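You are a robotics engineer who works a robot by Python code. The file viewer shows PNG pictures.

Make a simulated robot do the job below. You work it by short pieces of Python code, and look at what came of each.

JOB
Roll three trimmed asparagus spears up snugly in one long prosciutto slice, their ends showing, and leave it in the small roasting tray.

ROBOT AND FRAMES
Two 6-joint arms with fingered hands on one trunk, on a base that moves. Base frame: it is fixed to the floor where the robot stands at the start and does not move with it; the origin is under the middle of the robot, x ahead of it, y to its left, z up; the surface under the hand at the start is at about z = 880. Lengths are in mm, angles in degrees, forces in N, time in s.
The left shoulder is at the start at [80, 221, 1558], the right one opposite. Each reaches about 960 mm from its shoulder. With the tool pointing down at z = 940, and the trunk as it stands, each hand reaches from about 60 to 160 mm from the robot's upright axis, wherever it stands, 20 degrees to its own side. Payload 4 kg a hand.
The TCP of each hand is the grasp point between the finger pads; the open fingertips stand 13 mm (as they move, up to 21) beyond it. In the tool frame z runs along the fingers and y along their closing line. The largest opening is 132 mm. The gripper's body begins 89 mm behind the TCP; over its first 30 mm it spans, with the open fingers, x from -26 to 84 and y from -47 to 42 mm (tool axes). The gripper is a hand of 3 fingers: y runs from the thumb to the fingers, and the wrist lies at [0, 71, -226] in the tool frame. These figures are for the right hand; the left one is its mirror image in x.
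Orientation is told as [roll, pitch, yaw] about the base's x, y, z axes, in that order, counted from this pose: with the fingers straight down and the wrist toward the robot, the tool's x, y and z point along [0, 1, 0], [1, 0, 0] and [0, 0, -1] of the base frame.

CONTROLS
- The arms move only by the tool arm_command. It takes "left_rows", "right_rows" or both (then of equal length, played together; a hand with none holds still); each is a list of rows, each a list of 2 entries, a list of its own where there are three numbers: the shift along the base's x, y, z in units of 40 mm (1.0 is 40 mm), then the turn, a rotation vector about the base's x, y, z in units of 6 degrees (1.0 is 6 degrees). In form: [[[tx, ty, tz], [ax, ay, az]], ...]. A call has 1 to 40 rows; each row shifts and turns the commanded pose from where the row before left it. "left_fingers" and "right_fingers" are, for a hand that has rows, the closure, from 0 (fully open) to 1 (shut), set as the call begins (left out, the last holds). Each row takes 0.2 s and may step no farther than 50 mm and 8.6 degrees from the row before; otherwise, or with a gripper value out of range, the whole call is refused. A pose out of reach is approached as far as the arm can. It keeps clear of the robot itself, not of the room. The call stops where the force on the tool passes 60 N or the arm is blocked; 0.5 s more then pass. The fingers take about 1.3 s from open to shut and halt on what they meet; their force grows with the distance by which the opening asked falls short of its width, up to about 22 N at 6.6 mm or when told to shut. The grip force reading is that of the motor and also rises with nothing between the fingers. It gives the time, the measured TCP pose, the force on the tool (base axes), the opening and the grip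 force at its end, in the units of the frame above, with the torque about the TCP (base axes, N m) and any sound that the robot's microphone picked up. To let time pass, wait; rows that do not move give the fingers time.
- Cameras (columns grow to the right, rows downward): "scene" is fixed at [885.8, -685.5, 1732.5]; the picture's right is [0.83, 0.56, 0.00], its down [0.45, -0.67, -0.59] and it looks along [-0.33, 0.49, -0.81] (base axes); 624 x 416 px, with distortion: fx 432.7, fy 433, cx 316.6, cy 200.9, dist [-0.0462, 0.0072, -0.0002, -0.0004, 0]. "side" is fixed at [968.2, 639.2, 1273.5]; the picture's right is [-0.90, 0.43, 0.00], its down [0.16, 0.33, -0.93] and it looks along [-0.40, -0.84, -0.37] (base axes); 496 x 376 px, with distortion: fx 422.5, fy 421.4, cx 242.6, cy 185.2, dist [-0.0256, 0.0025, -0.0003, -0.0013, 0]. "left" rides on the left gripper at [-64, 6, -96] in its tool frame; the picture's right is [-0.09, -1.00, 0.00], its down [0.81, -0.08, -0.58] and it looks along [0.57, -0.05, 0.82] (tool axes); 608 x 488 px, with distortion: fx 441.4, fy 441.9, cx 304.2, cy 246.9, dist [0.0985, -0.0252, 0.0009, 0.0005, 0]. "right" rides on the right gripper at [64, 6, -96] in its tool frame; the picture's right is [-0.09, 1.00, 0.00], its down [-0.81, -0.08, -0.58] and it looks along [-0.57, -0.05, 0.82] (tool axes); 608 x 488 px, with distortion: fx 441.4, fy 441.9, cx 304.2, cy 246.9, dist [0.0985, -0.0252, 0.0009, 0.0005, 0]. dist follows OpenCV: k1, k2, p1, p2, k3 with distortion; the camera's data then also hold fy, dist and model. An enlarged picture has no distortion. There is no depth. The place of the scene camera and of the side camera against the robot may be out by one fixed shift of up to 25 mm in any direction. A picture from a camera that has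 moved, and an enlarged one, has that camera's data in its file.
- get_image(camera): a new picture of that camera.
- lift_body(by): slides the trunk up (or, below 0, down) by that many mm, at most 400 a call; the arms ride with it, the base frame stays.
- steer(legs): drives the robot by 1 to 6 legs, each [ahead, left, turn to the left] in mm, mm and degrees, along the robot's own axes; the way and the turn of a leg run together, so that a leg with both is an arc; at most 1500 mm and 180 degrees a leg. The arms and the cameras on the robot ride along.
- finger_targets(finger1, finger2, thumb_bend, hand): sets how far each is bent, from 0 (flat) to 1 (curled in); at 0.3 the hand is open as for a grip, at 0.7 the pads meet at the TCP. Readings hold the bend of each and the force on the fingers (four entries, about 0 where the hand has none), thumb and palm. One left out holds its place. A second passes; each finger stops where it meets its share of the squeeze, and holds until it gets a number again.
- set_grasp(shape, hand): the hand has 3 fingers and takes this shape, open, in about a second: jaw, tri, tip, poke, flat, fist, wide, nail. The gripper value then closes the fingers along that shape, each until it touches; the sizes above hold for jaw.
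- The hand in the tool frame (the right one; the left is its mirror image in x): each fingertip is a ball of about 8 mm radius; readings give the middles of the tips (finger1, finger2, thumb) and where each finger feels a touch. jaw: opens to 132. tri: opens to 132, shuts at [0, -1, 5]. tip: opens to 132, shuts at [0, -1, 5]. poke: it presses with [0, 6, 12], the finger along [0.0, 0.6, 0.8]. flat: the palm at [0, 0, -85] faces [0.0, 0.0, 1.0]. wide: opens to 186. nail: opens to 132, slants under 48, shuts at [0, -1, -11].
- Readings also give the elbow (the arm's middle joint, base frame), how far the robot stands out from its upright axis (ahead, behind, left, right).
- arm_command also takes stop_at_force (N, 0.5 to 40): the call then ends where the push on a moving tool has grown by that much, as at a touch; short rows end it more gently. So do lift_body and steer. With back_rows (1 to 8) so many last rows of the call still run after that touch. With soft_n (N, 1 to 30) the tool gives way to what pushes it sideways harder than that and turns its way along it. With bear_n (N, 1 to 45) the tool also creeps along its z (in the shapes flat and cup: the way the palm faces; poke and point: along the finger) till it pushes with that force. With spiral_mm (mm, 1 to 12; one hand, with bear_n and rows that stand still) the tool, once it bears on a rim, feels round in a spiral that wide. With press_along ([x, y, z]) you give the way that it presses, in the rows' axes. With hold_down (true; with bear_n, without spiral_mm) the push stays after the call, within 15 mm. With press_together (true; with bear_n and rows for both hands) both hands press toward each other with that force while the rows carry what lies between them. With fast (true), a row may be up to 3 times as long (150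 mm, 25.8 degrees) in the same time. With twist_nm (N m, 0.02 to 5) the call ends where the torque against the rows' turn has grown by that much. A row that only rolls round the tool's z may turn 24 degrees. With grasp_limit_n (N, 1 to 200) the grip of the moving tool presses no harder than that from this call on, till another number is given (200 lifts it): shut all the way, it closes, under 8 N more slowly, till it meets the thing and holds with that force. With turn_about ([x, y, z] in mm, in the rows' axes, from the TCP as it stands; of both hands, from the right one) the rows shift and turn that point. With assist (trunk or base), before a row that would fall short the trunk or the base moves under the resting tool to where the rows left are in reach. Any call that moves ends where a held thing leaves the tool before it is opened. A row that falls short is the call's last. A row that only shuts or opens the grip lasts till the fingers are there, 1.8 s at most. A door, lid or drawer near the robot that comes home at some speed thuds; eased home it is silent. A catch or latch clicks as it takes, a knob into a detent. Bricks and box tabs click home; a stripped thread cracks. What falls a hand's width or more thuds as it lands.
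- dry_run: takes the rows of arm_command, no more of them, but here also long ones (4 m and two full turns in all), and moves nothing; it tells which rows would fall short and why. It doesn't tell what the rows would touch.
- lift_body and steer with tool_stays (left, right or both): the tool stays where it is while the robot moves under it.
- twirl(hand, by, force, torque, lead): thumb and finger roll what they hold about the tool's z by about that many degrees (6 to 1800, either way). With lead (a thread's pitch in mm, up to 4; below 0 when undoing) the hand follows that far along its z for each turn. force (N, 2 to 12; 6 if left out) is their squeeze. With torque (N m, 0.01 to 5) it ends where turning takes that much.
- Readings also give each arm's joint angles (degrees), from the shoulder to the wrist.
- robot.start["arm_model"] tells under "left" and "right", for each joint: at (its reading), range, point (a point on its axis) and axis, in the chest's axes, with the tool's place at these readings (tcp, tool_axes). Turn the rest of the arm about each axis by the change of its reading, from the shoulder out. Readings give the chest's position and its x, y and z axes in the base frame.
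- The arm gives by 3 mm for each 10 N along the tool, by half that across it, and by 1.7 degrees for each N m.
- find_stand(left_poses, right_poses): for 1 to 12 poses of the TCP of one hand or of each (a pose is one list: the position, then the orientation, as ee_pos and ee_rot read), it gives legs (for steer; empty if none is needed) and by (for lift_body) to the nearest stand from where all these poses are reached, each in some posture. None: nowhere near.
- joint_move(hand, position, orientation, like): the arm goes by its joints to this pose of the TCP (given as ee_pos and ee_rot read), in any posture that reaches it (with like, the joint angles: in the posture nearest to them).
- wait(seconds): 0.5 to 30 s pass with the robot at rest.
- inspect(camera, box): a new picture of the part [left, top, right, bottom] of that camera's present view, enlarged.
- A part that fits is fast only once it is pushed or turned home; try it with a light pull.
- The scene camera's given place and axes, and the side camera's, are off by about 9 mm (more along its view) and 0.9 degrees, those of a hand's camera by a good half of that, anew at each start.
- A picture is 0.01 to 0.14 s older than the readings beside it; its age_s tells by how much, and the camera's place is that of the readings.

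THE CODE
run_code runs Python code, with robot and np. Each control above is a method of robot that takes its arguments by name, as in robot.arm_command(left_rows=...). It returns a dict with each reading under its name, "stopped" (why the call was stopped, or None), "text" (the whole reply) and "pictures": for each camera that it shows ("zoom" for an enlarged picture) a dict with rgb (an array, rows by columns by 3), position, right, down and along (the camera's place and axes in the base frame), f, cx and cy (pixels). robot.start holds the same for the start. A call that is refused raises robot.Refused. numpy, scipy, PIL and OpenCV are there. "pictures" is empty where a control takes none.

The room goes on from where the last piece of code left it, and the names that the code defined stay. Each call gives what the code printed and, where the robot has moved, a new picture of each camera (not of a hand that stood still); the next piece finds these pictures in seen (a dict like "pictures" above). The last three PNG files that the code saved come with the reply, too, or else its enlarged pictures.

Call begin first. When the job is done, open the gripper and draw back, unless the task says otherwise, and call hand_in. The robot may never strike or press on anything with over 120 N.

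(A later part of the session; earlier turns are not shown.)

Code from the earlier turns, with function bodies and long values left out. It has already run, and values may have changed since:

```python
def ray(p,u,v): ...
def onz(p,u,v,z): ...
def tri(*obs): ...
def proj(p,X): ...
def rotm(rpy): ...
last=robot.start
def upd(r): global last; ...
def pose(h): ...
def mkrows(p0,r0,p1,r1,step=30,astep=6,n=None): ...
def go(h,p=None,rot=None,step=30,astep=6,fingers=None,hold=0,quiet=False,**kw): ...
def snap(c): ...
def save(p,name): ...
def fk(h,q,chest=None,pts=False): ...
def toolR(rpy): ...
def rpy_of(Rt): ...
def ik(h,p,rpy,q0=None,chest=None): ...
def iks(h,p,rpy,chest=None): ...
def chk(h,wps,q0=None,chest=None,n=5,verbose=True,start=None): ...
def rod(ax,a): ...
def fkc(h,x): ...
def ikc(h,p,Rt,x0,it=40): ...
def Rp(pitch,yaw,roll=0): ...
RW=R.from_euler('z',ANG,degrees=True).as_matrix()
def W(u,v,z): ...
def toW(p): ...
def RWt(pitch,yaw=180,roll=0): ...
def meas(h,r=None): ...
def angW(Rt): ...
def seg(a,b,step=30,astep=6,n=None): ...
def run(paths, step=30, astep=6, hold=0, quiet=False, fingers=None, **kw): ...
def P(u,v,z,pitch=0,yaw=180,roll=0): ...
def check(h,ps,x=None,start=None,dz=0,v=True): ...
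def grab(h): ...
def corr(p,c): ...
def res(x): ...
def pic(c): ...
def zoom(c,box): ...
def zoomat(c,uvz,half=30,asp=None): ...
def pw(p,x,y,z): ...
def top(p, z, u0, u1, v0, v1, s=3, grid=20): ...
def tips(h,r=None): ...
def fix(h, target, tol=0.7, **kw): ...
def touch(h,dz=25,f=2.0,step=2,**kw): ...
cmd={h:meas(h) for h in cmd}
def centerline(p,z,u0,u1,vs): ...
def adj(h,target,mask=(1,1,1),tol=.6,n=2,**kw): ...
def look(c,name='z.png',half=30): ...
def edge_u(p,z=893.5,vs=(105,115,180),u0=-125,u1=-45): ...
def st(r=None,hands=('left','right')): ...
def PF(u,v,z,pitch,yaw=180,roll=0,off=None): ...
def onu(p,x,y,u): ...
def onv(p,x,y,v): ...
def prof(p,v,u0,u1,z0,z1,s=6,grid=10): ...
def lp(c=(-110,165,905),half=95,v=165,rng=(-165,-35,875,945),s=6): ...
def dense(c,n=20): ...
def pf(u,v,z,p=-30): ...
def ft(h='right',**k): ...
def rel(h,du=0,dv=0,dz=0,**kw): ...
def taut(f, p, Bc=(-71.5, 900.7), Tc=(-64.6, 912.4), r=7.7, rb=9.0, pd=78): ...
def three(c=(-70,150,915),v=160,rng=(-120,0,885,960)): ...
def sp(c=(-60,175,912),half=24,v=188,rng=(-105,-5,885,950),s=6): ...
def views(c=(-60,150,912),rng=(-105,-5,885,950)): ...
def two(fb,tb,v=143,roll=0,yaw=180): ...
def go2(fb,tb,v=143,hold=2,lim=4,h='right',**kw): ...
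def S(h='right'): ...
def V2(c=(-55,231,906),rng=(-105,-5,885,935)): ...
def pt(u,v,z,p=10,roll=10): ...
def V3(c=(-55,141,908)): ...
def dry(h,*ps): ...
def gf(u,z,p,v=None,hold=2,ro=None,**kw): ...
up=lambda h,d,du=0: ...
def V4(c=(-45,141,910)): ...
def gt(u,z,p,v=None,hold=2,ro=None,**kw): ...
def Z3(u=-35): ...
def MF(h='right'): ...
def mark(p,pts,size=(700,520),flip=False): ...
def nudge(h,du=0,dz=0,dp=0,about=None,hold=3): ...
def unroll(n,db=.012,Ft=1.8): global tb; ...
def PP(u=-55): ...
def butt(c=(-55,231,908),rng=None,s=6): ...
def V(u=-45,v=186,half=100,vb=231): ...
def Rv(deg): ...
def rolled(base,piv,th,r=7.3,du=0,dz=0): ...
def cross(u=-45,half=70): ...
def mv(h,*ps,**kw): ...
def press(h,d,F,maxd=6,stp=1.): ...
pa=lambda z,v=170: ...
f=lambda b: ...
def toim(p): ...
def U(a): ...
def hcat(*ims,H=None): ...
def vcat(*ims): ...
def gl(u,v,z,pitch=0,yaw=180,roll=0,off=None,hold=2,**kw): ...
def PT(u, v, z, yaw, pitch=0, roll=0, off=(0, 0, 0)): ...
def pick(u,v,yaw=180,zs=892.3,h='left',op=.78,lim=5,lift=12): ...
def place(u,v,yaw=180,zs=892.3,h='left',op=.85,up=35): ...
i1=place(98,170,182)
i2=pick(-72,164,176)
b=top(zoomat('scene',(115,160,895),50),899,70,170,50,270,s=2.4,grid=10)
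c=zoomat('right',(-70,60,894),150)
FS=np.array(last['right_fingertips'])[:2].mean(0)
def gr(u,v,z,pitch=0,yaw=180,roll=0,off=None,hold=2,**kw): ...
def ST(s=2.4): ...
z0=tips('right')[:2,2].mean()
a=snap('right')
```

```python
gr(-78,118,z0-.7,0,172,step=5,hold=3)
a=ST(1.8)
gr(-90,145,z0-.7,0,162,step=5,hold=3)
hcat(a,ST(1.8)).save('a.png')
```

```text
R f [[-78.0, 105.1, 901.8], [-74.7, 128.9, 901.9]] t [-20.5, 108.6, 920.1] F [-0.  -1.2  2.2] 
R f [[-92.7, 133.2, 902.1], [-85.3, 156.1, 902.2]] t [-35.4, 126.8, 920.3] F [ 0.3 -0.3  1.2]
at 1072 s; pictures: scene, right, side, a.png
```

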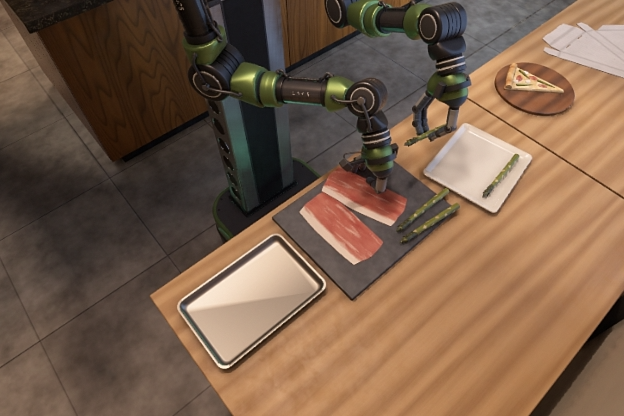

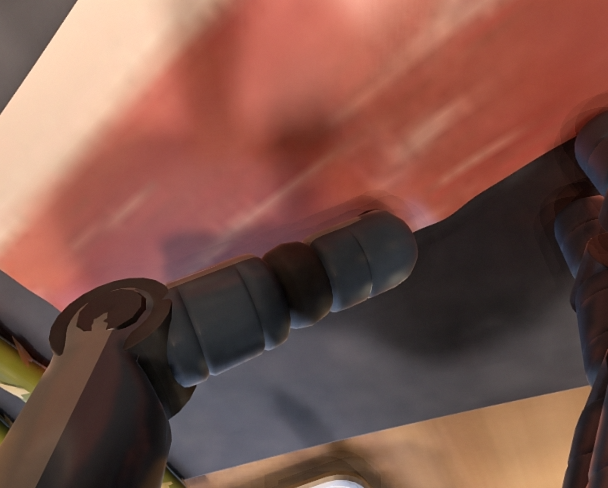

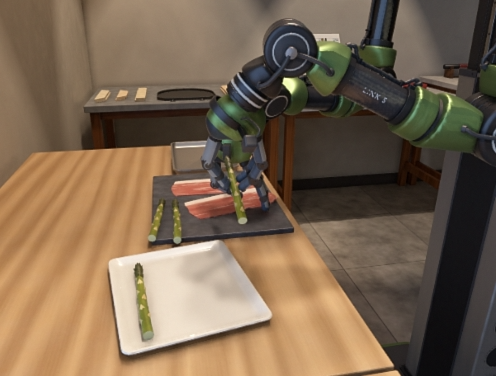

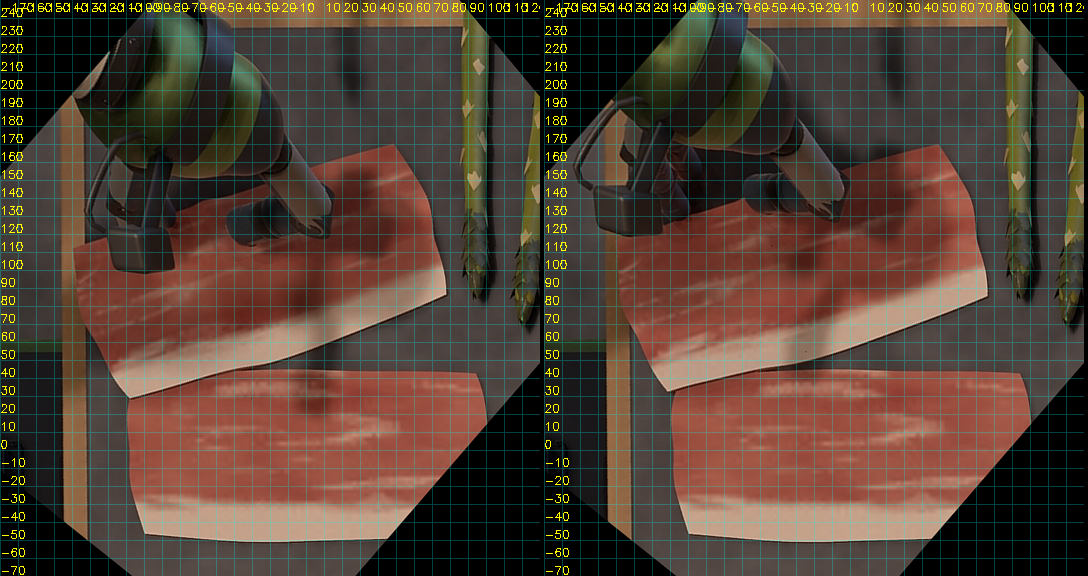

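```python
def drag(p0,p1,y0,y1,F=2.5,n=1):
    t=tips('right')[:2].mean(0)
    if t[2]<915: rel('right',0,0,18,step=6,quiet=True)
    gr(*p0,920,0,y0,step=15,hold=0)
    gr(*p0,908,0,y0,step=6,hold=2)
    gr(*p0,898,0,y0,step=1.5,stop_at_force=2)
    z0=tips('right')[:2,2].mean()
    z=z0-1.
    gr(*p0,z,0,y0,step=1,hold=3)
    if MF('right')[2]<F-.5: z-=.8;gr(*p0,z,0,y0,step=1,hold=3)
    gr(*p1,z,0,y1,step=4,hold=3)
    rel('right',0,0,18,step=4,quiet=True)
drag((-75,85),(-83,133),189,176)
mv('right',PT(-40,60,1000,180,0,5),step=25,quiet=True)
hcat(ST(2.2)).save('a.png')
```

```text
R f [[-72.8, 72.6, 919.1], [-76.5, 96.3, 919.2]] t [-18.8, 92.4, 937.5] F [ 0.5  0.8 -0.1] 
R f [[-72.0, 72.4, 908.9], [-75.6, 96.1, 909.1]] t [-17.8, 92.2, 927.1] F [ 0.2  0.1 -0.5] 
R uvz [ -1.2  96.8 906.9] pyr [   0.2 -171.5    0.1] F [0.1 0.8 0.5] w 45.8 gf 0.2 ff [0.0, 0.0, 0.1, 0.1, 0.1, 0.0] | cmd [ -1.2  96.8 906.9]
STOPPED stopped in row 7 (right hand): the force on the tool changed by as much as was asked; the commanded pose now l
R f [[-72.8, 74.3, 902.3], [-76.4, 98.0, 902.5]] t [-18.6, 94.1, 920.5] F [0.1 0.8 0.5] stopped in row 7 (right hand): the force
R f [[-74.1, 71.0, 901.4], [-78.0, 94.7, 901.5]] t [-20.2, 91.4, 919.7] F [1.2 0.8 3.2] 
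R f [[-84.2, 118.8, 901.2], [-82.7, 142.0, 901.1]] t [-26.1, 127.2, 918.9] F [-0.1 -1.9  3.7]
at 1084 s; pictures: scene, right, side, a.png
```

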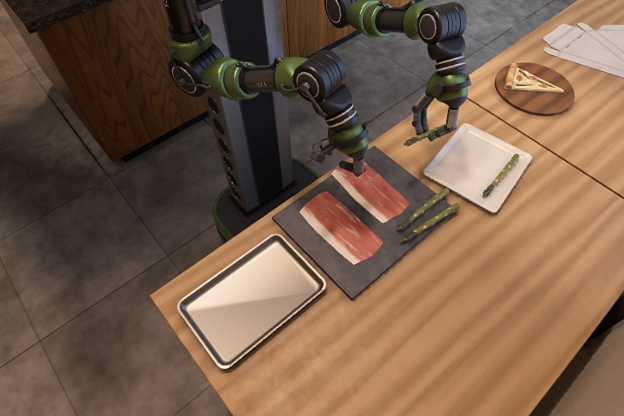

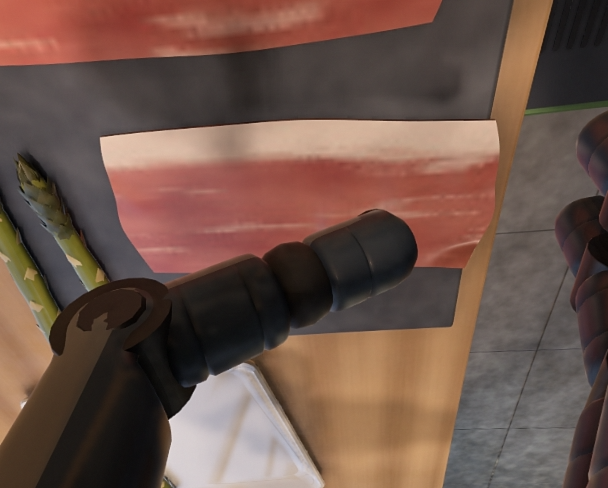

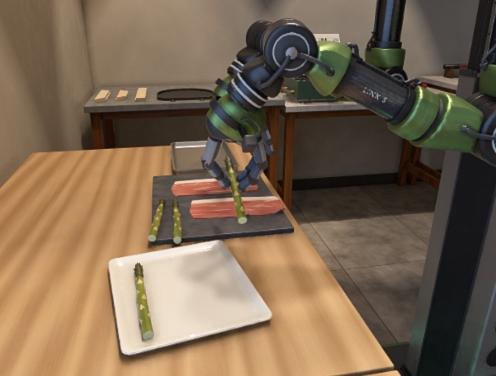

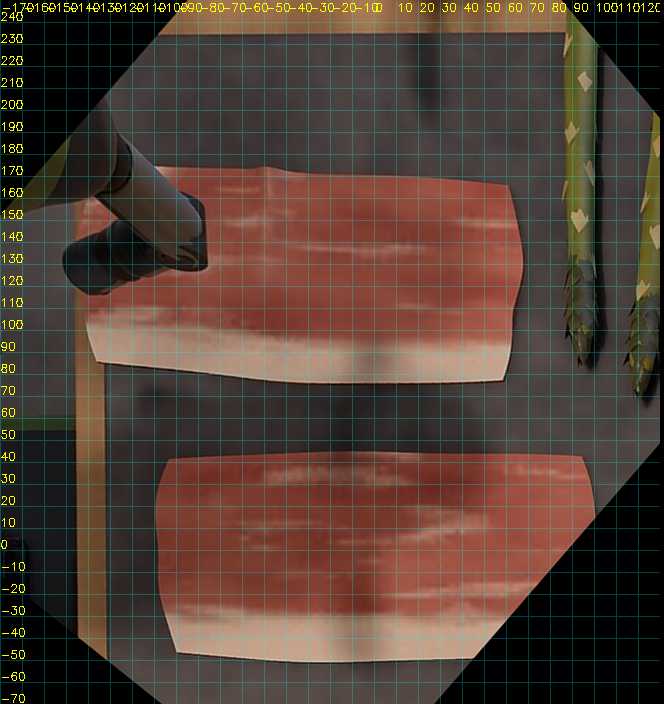

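```python
drag((-22,124),(-34,136),180,182)
mv('right',PT(-40,20,1010,180,0,8),step=25,quiet=True)
ft(thumb_bend=.3)
hcat(ST(2.2),top(snap('right'),894,-170,90,50,220,s=2.6,grid=10)).save('a.png')
```

```text
R f [[-19.6, 109.8, 917.9], [-20.4, 134.3, 917.7]] t [36.1, 122.1, 936.3] F [-0.2  0.3 -0.2] 
R f [[-20.6, 110.6, 906.9], [-21.2, 135.1, 906.5]] t [35.2, 122.9, 925.1] F [-0.1 -0.2 -0.3] 
R uvz [ 51.6 122.3 906.5] pyr [  -0.2 -179.8   -0.2] F [0.2 0.3 0. ] w 46.0 gf 0.0 ff [0.0, 0.1, 0.0, 0.0, 0.1, 0.0] | cmd [ 51.6 122.3 906.5]
STOPPED stopped in row 6 (right hand): the force on the tool changed by as much as was asked; the commanded pose now l
R f [[-21.9, 110.0, 901.8], [-22.5, 134.2, 901.1]] t [33.9, 122.2, 919.9] F [0.2 0.3 0. ] stopped in row 6 (right hand): the force
R f [[-21.3, 112.9, 902.3], [-22.0, 137.2, 901.7]] t [34.5, 125.3, 920.3] F [ 0.2 -1.3  3.3] 
R f [[-35.4, 124.2, 902.0], [-36.5, 148.0, 901.4]] t [20.1, 138.3, 919.6] F [ 1.3 -0.6  2.9]
at 1097 s; pictures: scene, right, side, a.png
```

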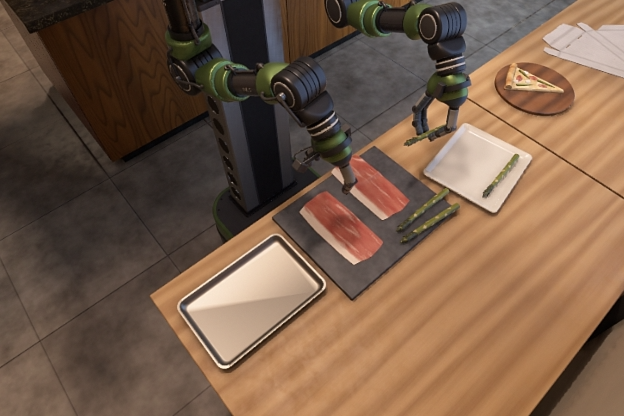

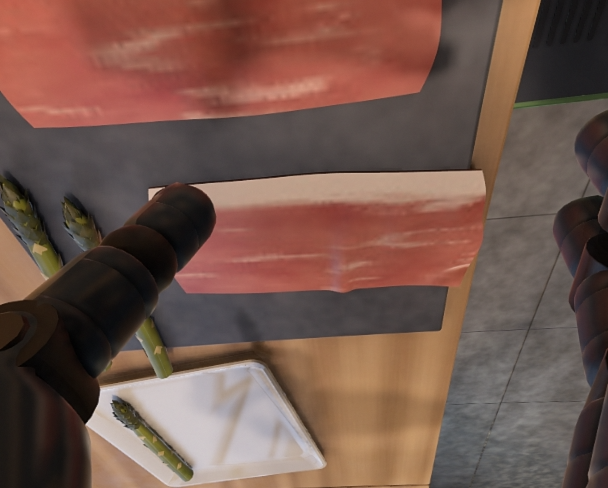

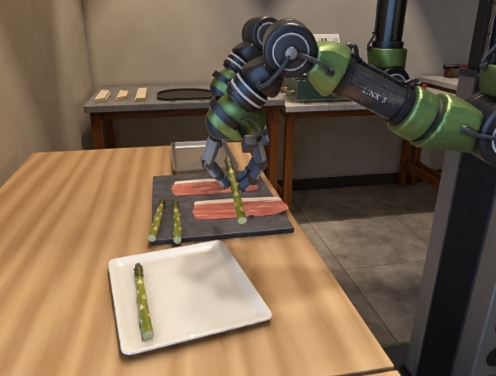

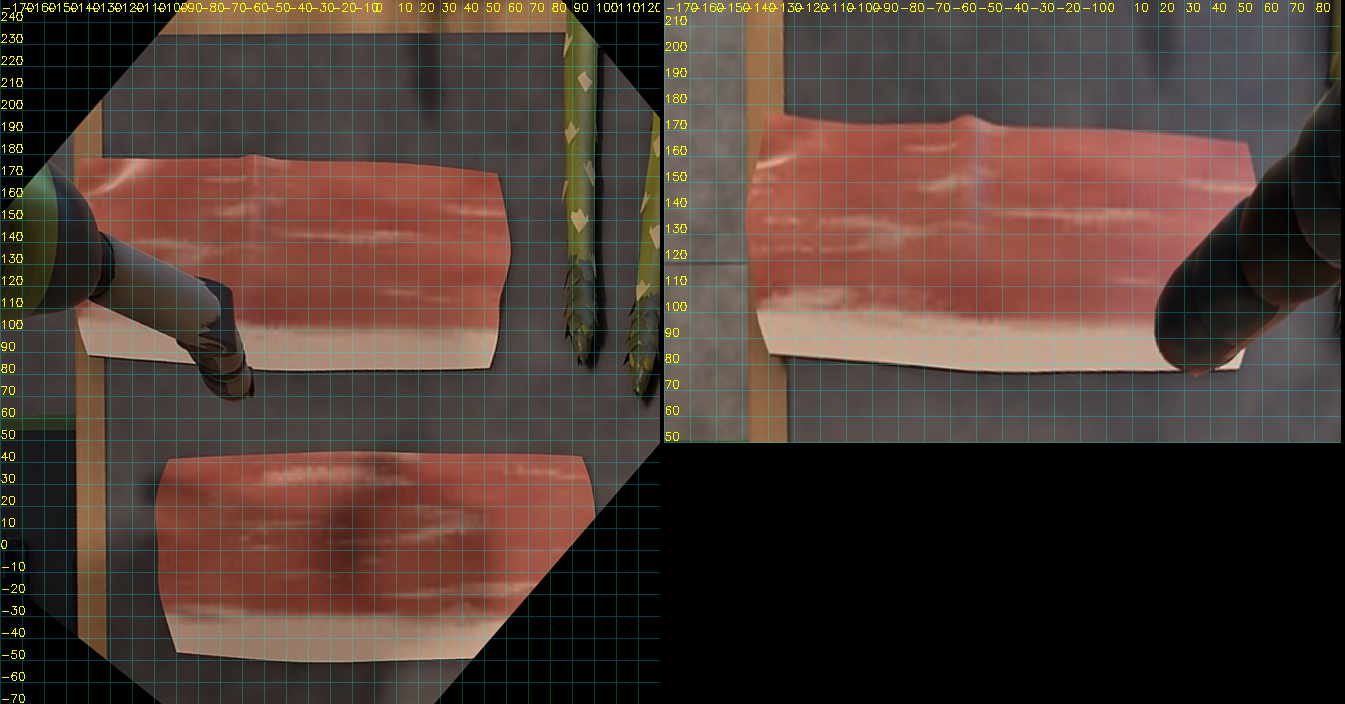

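```python
ft(thumb_bend=.9)
drag((-88,130),(-106,137),180,180,F=3)
mv('right',PT(-40,20,1010,180,0,8),step=25,quiet=True)
ft(thumb_bend=.3)
hcat(ST(2.2),top(snap('right'),894,-170,90,50,220,s=2.6,grid=10)).save('a.png')
```

```text
R f [[-89.0, 118.4, 920.5], [-89.1, 142.3, 920.0]] t [-33.4, 130.5, 939.2] F [ 0.4  0.5 -1.3] 
R f [[-88.9, 119.4, 908.4], [-89.1, 143.3, 907.9]] t [-33.3, 131.5, 927.1] F [ 0.5  0.  -0.1] 
R uvz [-15.2 131.1 907.9] pyr [ -0.  179.9   0.3] F [-0.5  0.4  1.3] w 45.7 gf 0.0 ff [0.0, 0.0, 0.0, 0.1, 0.0, 0.1] | cmd [-15.2 131.1 907.9]
STOPPED stopped in row 7 (right hand): the force on the tool changed by as much as was asked; the commanded pose now l
R f [[-88.8, 119.2, 903.3], [-88.9, 143.1, 902.9]] t [-33.2, 131.3, 921.9] F [-0.5  0.4  1.3] stopped in row 7 (right hand): the force
R f [[-90.2, 118.0, 902.1], [-90.9, 142.2, 902.1]] t [-33.3, 130.2, 920.3] F [-0.   1.3  2.6] 
R f [[-105.7, 124.7, 901.9], [-105.9, 148.3, 900.6]] t [-49.9, 136.6, 920.1] F [ 1.2 -0.6  2.6]
at 1112 s; pictures: scene, side, a.png
```

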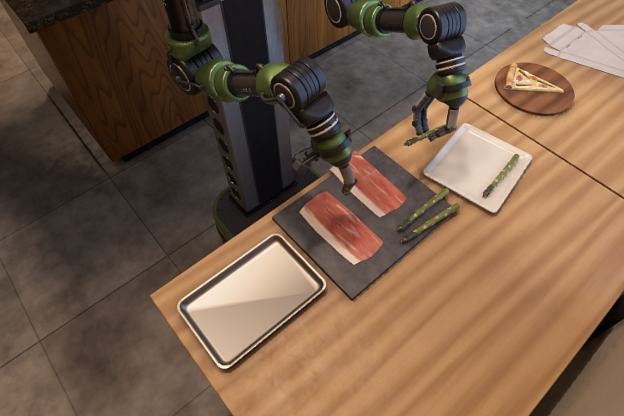

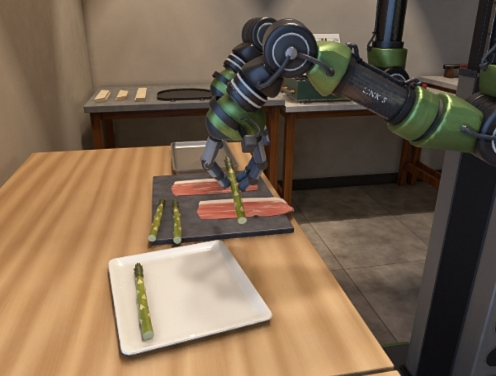

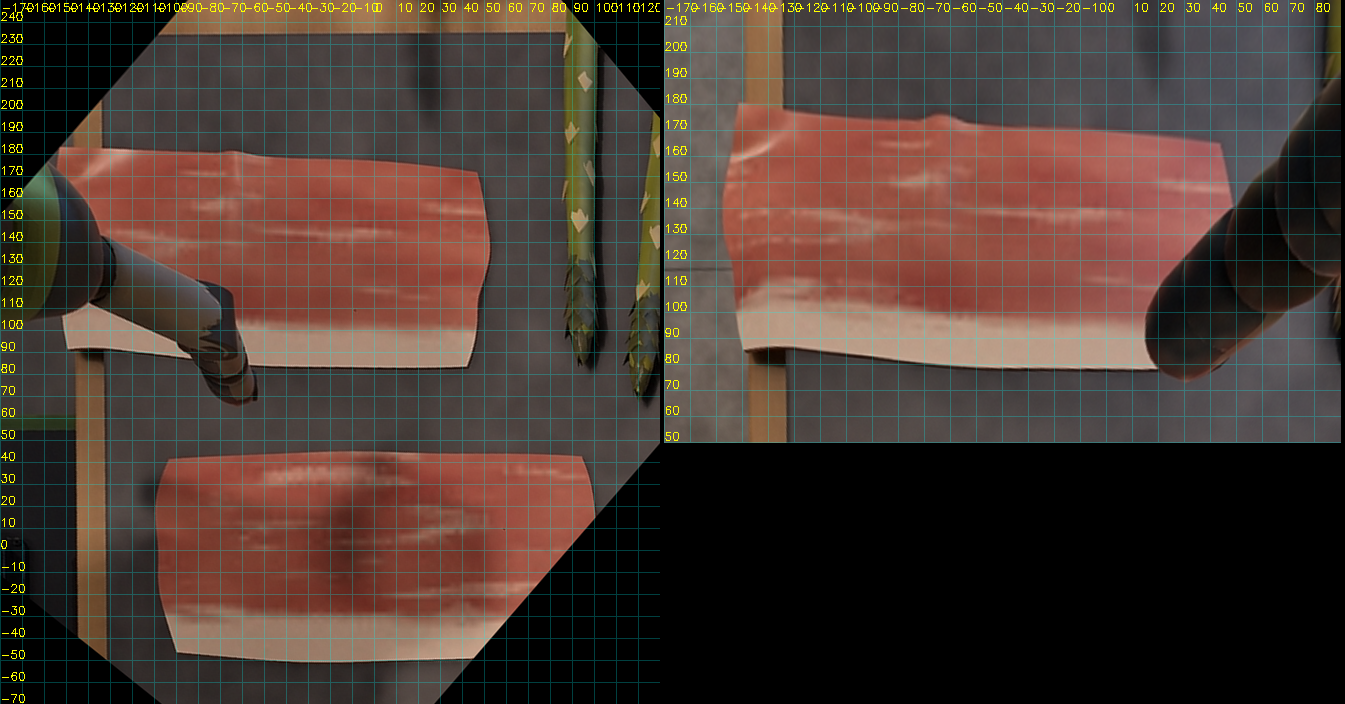

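```python
mv('left',PT(-40,200,975,178),step=20,quiet=True)
i1=place(-85,138,177.5,zs=894.6,op=.8)
mv('left',PT(20,160,950,180),PT(97,172,945,181),fingers=.8,step=25,hold=2,quiet=True)
vcat(hcat(*i1,H=330),hcat(top(snap('left'),899,60,160,60,230,s=3,grid=10),top(snap('right'),901,-130,30,30,240,s=2.5,grid=10))).save('a.png')
```

```text
f [-98.8 904.1] t [-72.3 905.1] v 138.8 F [-0.2  0.3  0.4] ff [3.  2.2 0.  0.  5.  0. ] bend [0.67, 0.66, 0.68] None
at 1123 s; pictures: scene, right, left, side, a.png
```

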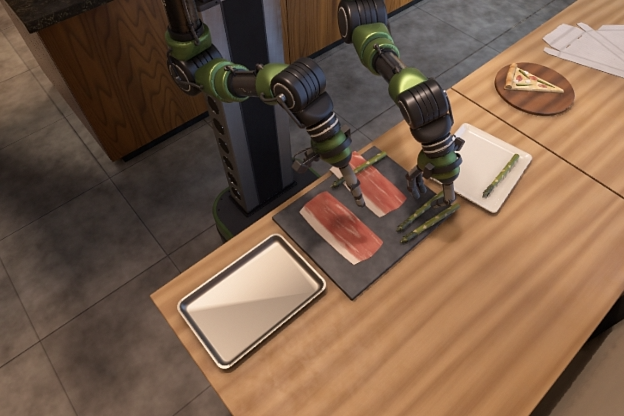

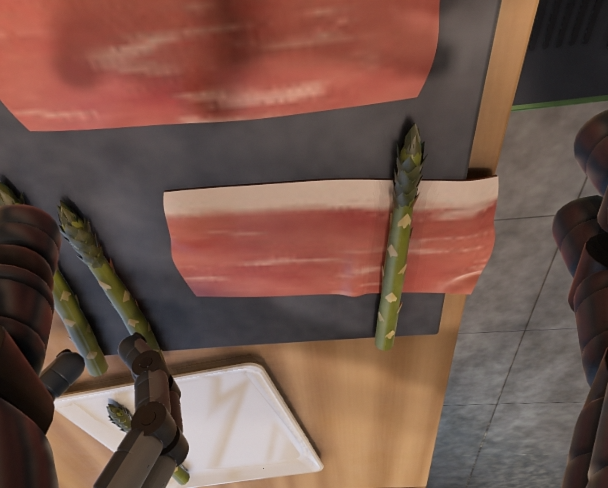

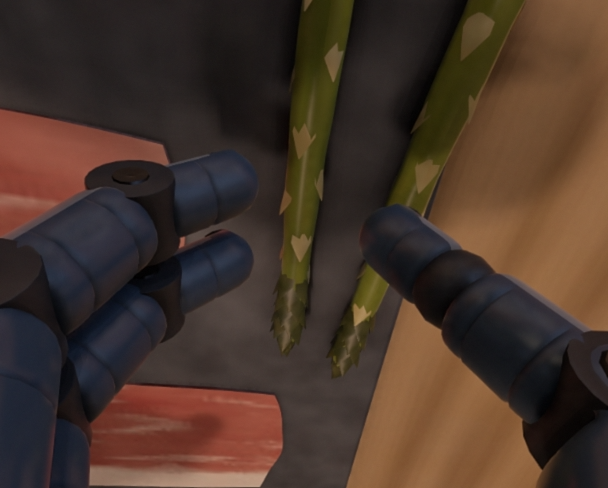

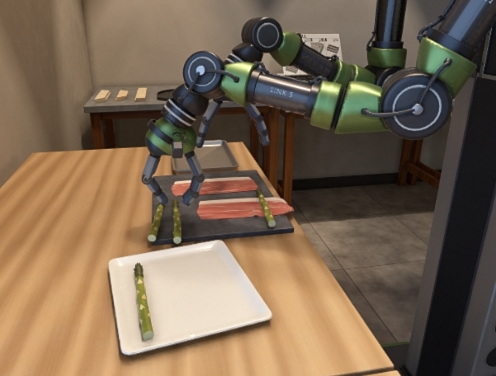

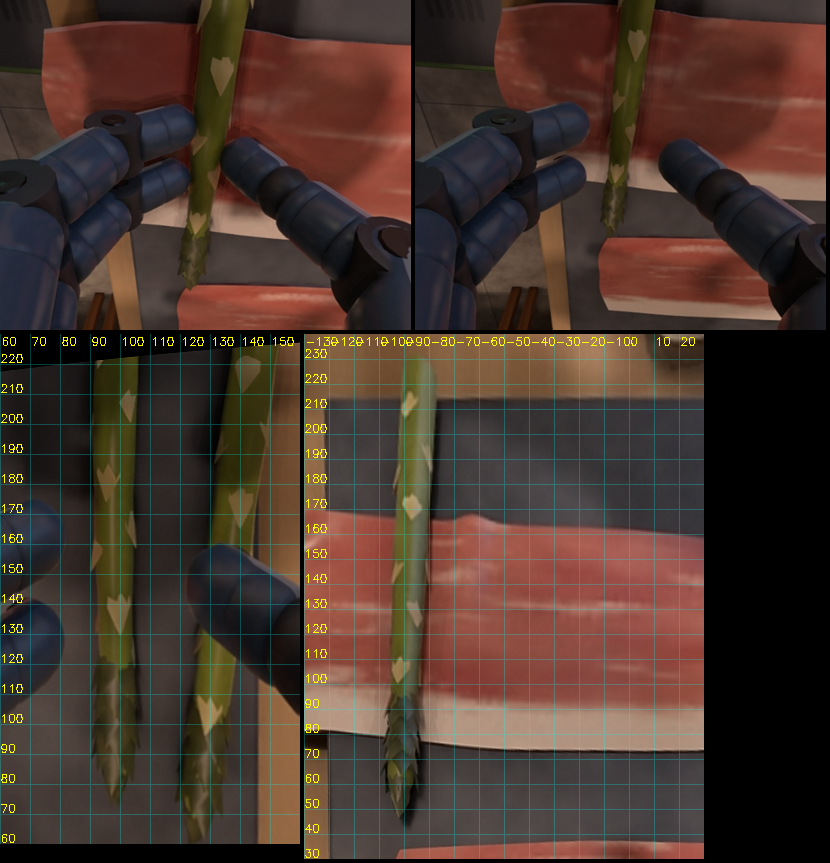

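```python
i2=pick(98,170,180,op=.81)
rel('left',0,0,25,step=10,quiet=True)
i1=place(-52,136,177.5,zs=894.6,op=.84)
mv('left',PT(20,160,950,180),PT(133,160,945,174),fingers=.8,step=25,hold=2,quiet=True)
vcat(hcat(*i2,H=250),hcat(top(snap('left'),899,90,170,50,230,s=3,grid=10),top(snap('right'),901,-130,30,30,240,s=2.5,grid=10))).save('a.png')
```

```text
f [ 76.7 902.3] t [119.7 904.1] v 170.6 F [-0.5 -0.5  0.7] ff [0.  0.  0.  0.  0.1 0.1] bend [0.62, 0.62, 0.63] None
f [ 84.3 902.4] t [109.9 903.6] v 170.2 F [-0.4 -0.8  0.2] ff [2.3 3.4 0.  0.  5.5 0. ] bend [0.66, 0.67, 0.68] None
f [ 84.5 913.9] t [110.1 915.1] v 171.7 F [-0.8 -0.1  0. ] ff [2.2 3.4 0.1 0.  5.4 0. ] bend [0.66, 0.67, 0.68] None
[-0.3 -0.  -0. ] 7.9
f [-65.7 904.6] t [-40.3 906. ] v 136.1 F [ 0.7 -0.6 -0.1] ff [2.6 3.2 0.  0.  5.5 0. ] bend [0.67, 0.67, 0.68] None
at 1141 s; pictures: scene, left, side, a.png
```

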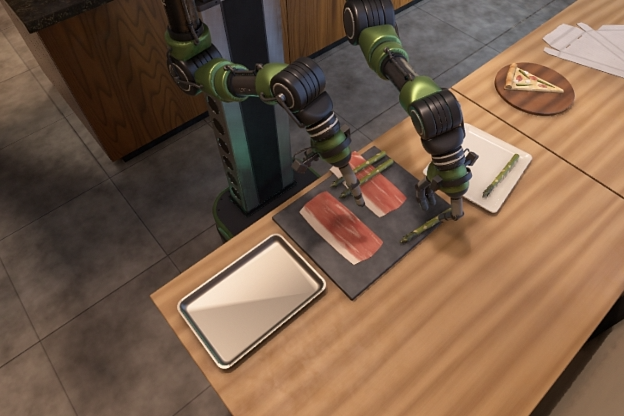

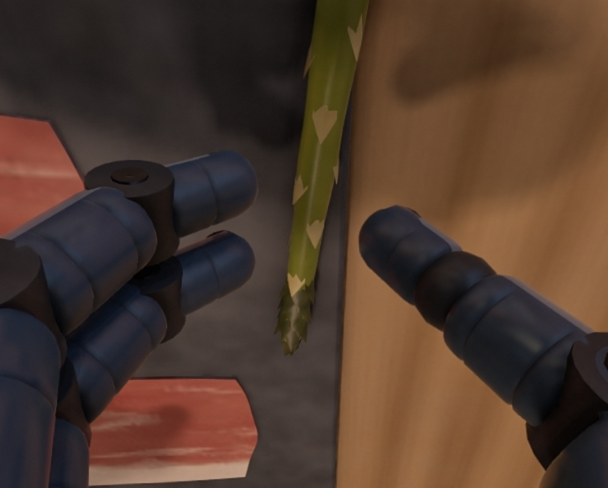

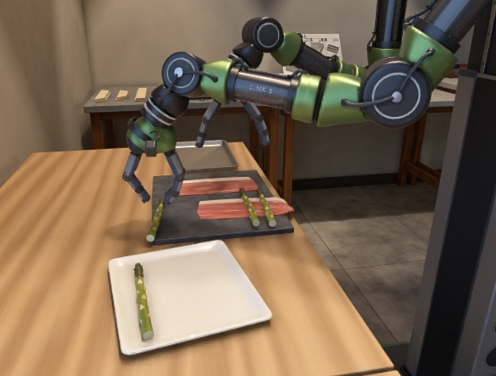

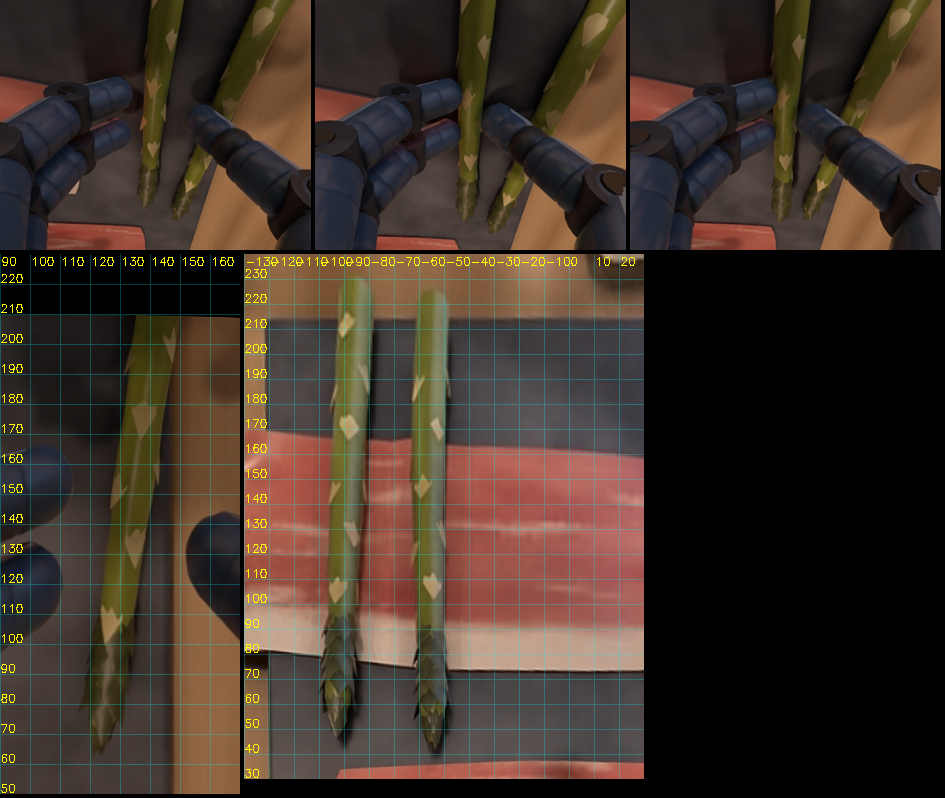

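```python
i2=pick(135,159,172,op=.8)
rel('left',0,0,25,step=10,quiet=True)
i1=place(-20,139,177.5,zs=894.6,op=.84)
mv('left',PT(-53,140,950,178),fingers=.35,step=25,hold=3,quiet=True)
vcat(hcat(*i2,H=250),hcat(top(snap('left'),901,-130,30,30,240,s=2.5,grid=10),top(snap('right'),901,-130,30,30,240,s=2.5,grid=10))).save('a.png')
```

```text
f [112.3 903.1] t [155.3 903.8] v 157.1 F [ 0.1 -0.4 -0.5] ff [0.  0.1 0.  0.  0.  0. ] bend [0.62, 0.62, 0.62] None
f [120.8 902.9] t [147.8 903.8] v 157.7 F [-0.2 -0.7  0.6] ff [1.9 2.  0.  0.  3.8 0. ] bend [0.67, 0.67, 0.66] None
f [120.7 914.8] t [147.8 915.7] v 157.9 F [ 0.8  0.3 -0.6] ff [1.9 2.1 0.  0.  3.8 0. ] bend [0.67, 0.67, 0.66] None
[-0.2 -0.3 -0.5] 11.6
f [-33.4 906.2] t [ -6.1 907.1] v 139.0 F [ 0.2 -0.9 -0.7] ff [1.8 2.  0.  0.  3.7 0. ] bend [0.67, 0.67, 0.66] None
at 1158 s; pictures: scene, left, side, a.png
```

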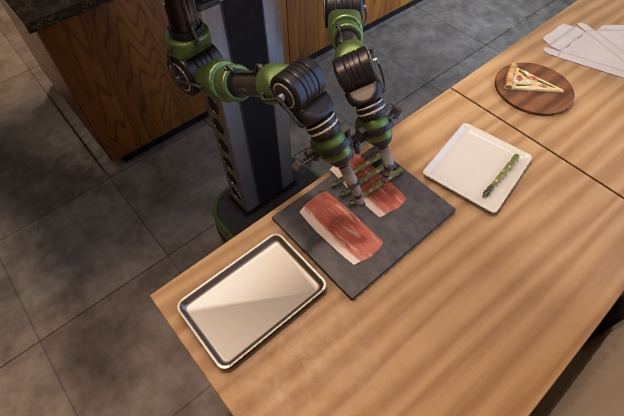

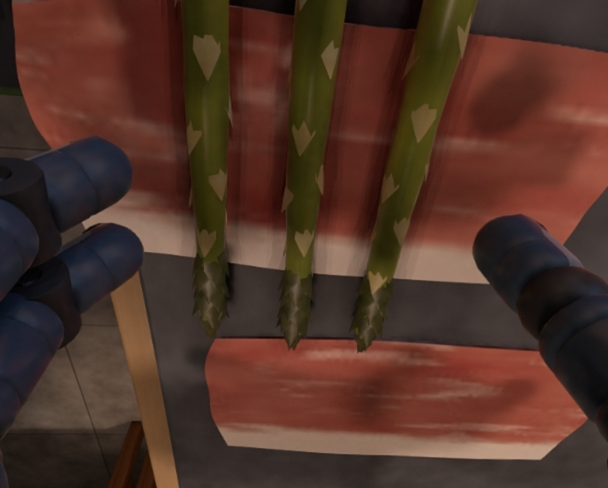

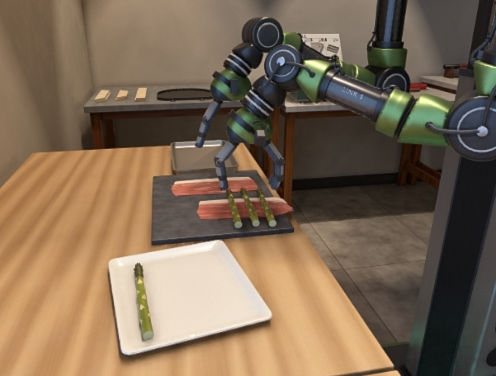

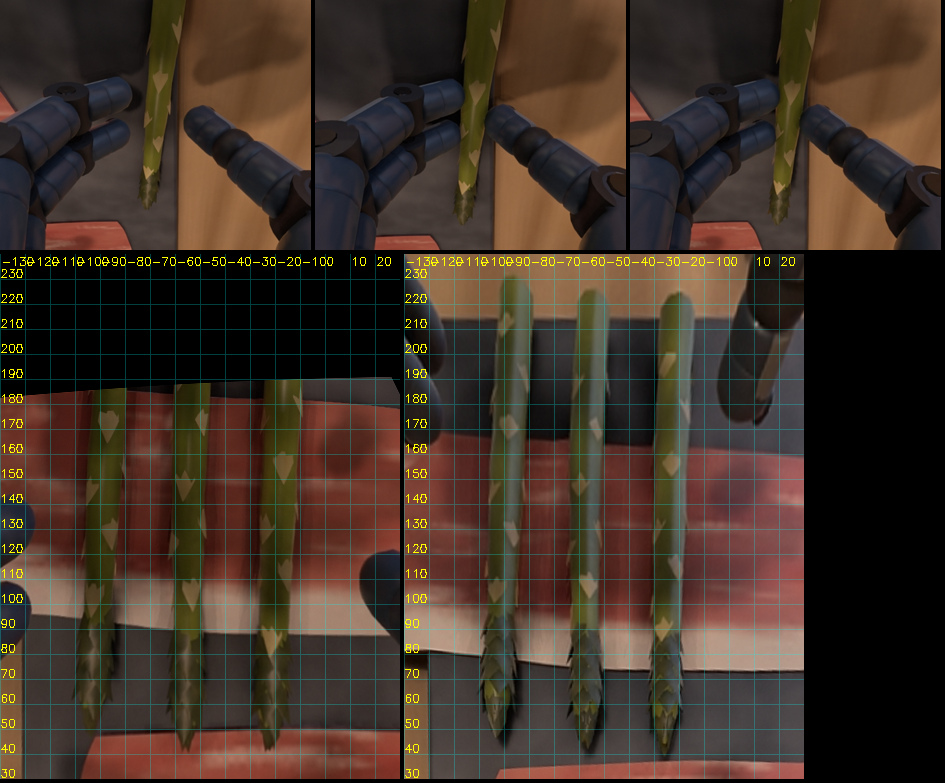

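```python
def g2(fb,tb,v,h='right',yaw=177.5,roll=0,hold=1,lim=3,step=4,**kw):
    fb=np.array(fb,float);tb=np.array(tb,float)
    d=tb-fb;D=np.linalg.norm(d);p=np.degrees(np.arctan2(-d[1],d[0]))
    fc=float(np.clip(1-(D-17)/132,0,1));m=(fb+tb)/2
    r=mv(h,PT(m[0],v,m[1],yaw,p+np.degrees(1.2/D),roll,off=(0,-.5,4.6)),fingers=fc,hold=hold,quiet=True,grasp_limit_n=lim,step=step,**kw)
    t=tips(h);F=MF(h)
    print('f',t[:2].mean(0)[[0,2]].round(1),'t',t[2][[0,2]].round(1),'v',t[2][1].round(1),'p %.0f'%p,'F',F if F is not None else np.round(np.array(r[h+'_ft_force'])@RW,1),'ff',np.round(r[h+'_finger forces'],1)[[0,1,4]],(r['stopped'] or '')[:40])
    return r
g2((-106,925),(2,925),140,'left',step=10,hold=2,lim=6)
g2((-105,906),(2,906),140,'left',hold=2,lim=6)
for tu in [-10,-22,-33,-40,-44]:
    g2((-102,906),(tu,906),140,'left',hold=4,lim=6,step=2)
hcat(top(snap('left'),901,-130,30,30,240,s=2.5,grid=10),top(snap('right'),901,-130,30,30,240,s=2.5,grid=10)).save('a.png')
```

```text
f [-105.4  927.1] t [  2.5 926.5] v 137.1 p -0 F [ 0.1 -0.2 -0.3] ff [0.1 0.  0. ] 
f [-107.   906.7] t [  0.4 905.9] v 140.0 p -0 F [-0.2  0.  -0.1] ff [0.  0.1 0.1] 
f [-102.2  906.4] t [ -9.8 905.7] v 139.9 p -0 F [0.2 0.1 0.5] ff [0.1 0.  0. ] 
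f [-101.4  906.7] t [-20.2 906. ] v 139.9 p -0 F [-0.2 -0.   0.3] ff [0. 0. 0.] 
f [-101.3  907. ] t [-31.5 906.4] v 140.6 p -0 F [ 0.2 -0.2  0.5] ff [0. 0. 0.] 
f [-102.8  905.8] t [-40.6 905.7] v 140.5 p -0 F [0.1 0.2 0. ] ff [0.  0.  0.3] 
f [-104.1  907. ] t [-44.5 906.9] v 137.2 p -0 F [-0.1  0.2  0.6] ff [0.  0.  0.3]
at 1169 s; pictures: scene, left, side, a.png
```

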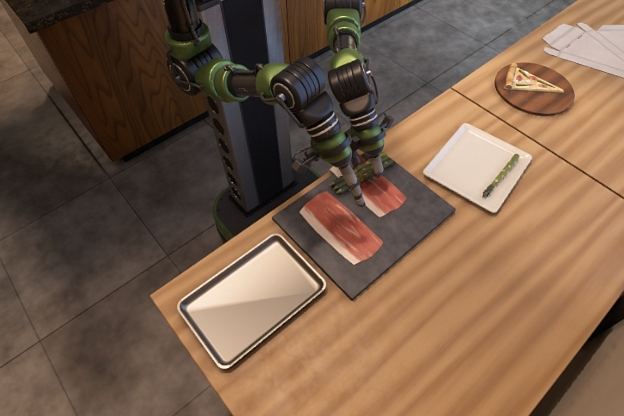

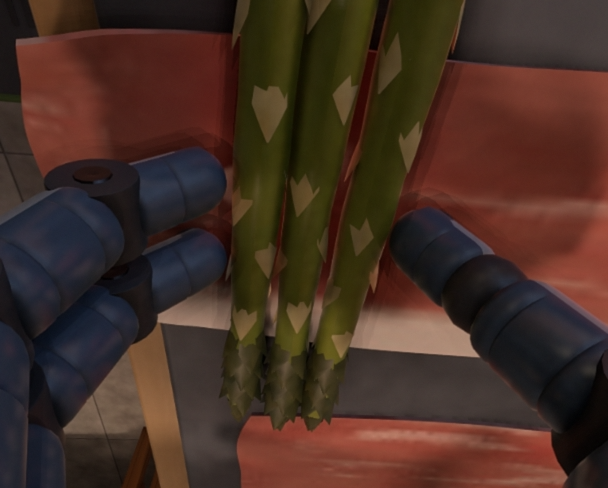

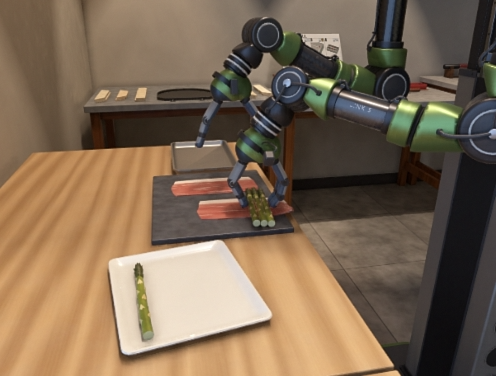

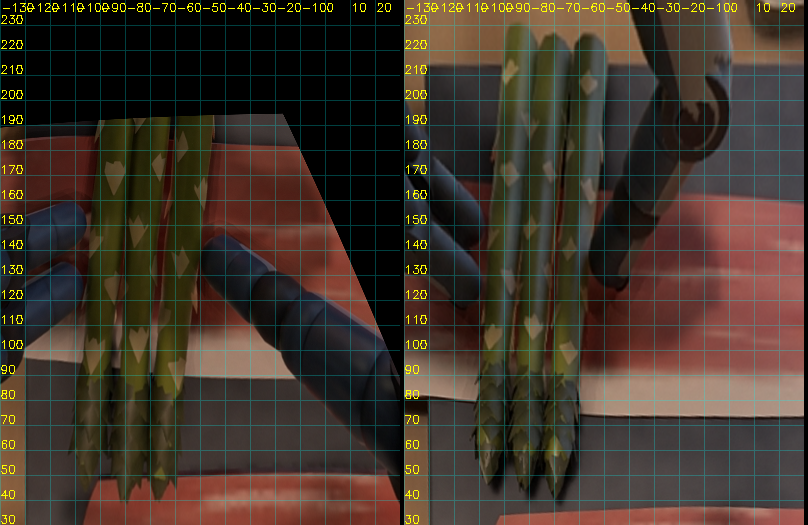

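```python
g2((-108,906.5),(-39,906.5),140,'left',hold=3,lim=6)
rel('left',0,0,50,step=10,quiet=True)
mv('left',P(-70,300,965,0,-165,-20),P(-68,322,940,0,-160,-33),fingers=.62,step=25,hold=1,quiet=True)
print(tips('left').round(1))
mv('right',PT(-70,100,985,178,-15),fingers=.45,step=25,hold=3,quiet=True)
FS=np.array(last['right_fingertips'])[:2].mean(0);print(FS)
VC=134
check('right',[PT(-165,VC,920,177.5,-35,off=FS),PT(-162,VC,885,177.5,-35,off=FS),PT(-110,VC,915,177.5,-20,off=FS)])
gr(-166,VC,925,-35,177.5,step=20)
def VV(u=-80,w=70,half=130,v=181):
    z=zoomat('left',(u,185,908),half)
    a=prof(z,v,u-w,u+w,880,950,s=6)
    d=snap('right');e=zoomat('scene',(u,134,905),34)
    return vcat(a,hcat(d,e,H=330))
VV(-110).save('a.png')
```

```text
f [-109.1  906.9] t [-40.1 908.2] v 140.8 p -0 F [-0.2  0.3  0. ] ff [0. 0. 0.] 
[[-104.5  322.   938.3]
 [ -95.9  302.6  950. ]
 [ -36.   332.6  932.9]]
[-0.3 44.   5.7]
right [-132.3  132.2  949.8] [-35.  176.9  -1.7] q [-60.7 -24.5 114.6 -73.1 -64.2 -97.6] err 0.0
right [-129.3  132.2  914.8] [-35.  176.9  -1.7] q [-60.1 -23.5 108.  -75.7 -62.1 -91.9] err 0.0
right [-70.7 131.9 935.3] [-20.  177.3  -0.9] q [ -41.8  -14.6  112.1  -46.2  -56.7 -124.1] err 0.0
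R f [[-165.7, 123.3, 923.4], [-164.7, 146.0, 924.1]] t [-94.5, 132.1, 976.6] F [-0.6  0.4  0.1]
at 1176 s; pictures: scene, right, left, side, a.png
```

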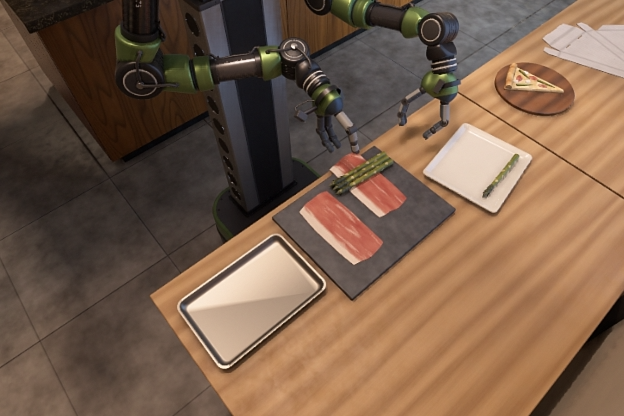

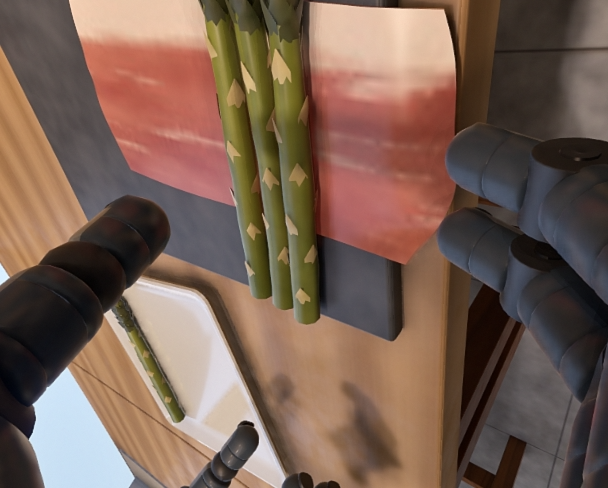

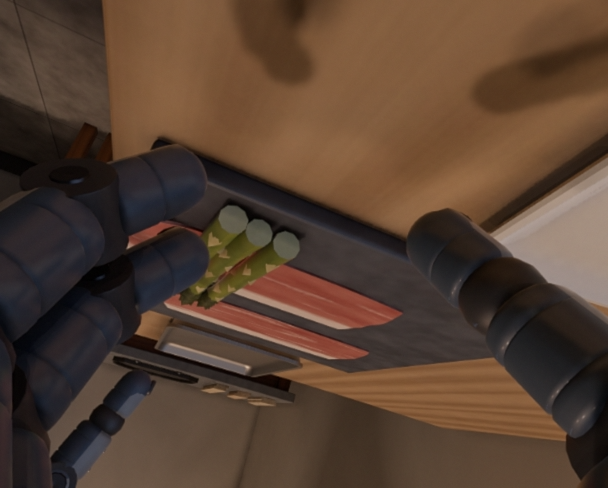

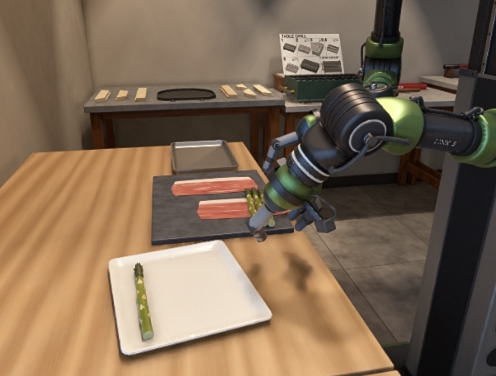

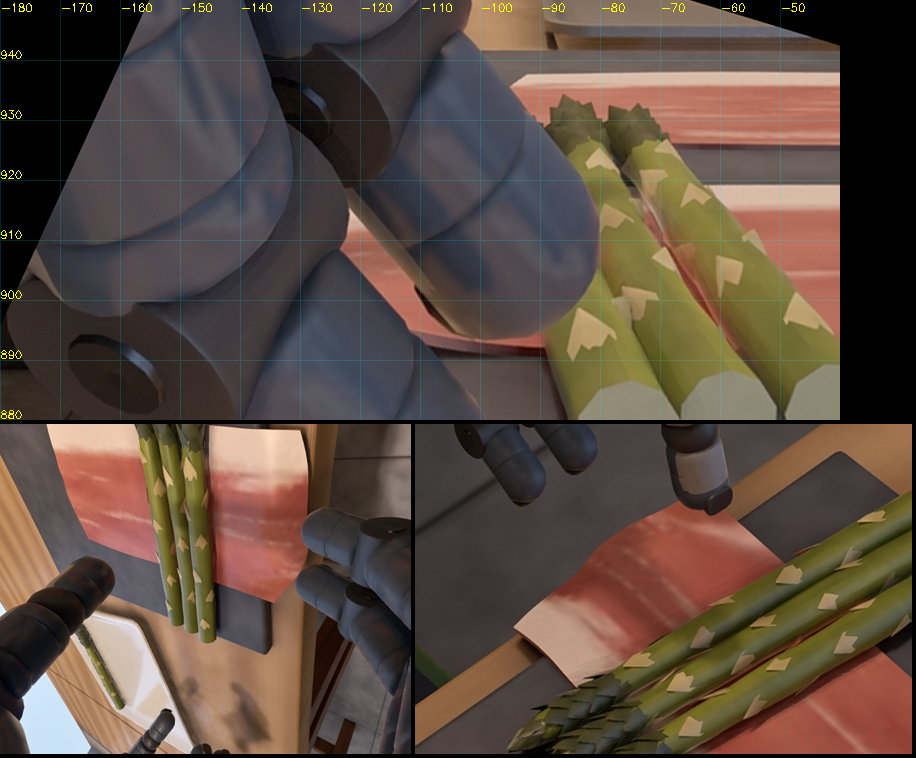

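```python
mv('left',P(-72,322,942,0,-160,-33),fingers=.1,hold=4,quiet=True);print(tips('left').round(1))
gr(-164,VC,886,-35,177.5,step=8,stop_at_force=4)
gr(-154,VC,888,-35,177.5,step=3,stop_at_force=3)
a=VV(-115)
gr(-148.5,VC,892,-35,177.5,step=2,stop_at_force=3)
gr(-142,VC,899,-35,177.5,step=2,stop_at_force=3)
hcat(a,VV(-115)).save('a.png')
```

```text
[[-140.2  311.6  946.9]
 [-132.2  293.5  958.4]
 [  -9.3  341.6  928.2]]
R f [[-164.7, 123.2, 884.2], [-163.6, 145.9, 884.8]] t [-93.2, 131.9, 937.0] F [ 0.4 -0.1 -0.2] 
R f [[-154.8, 123.2, 885.7], [-153.8, 145.8, 886.3]] t [-83.4, 131.8, 938.5] F [-0.2  0.2  0.1] 
R f [[-148.9, 122.8, 891.8], [-147.9, 145.5, 892.4]] t [-77.5, 131.4, 944.6] F [-0.1  0.5  0.2] 
R f [[-142.0, 123.1, 897.5], [-141.0, 145.8, 898.2]] t [-70.7, 131.9, 950.5] F [-0.  -0.2  0.2]
at 1184 s; pictures: scene, right, left, side, a.png
```

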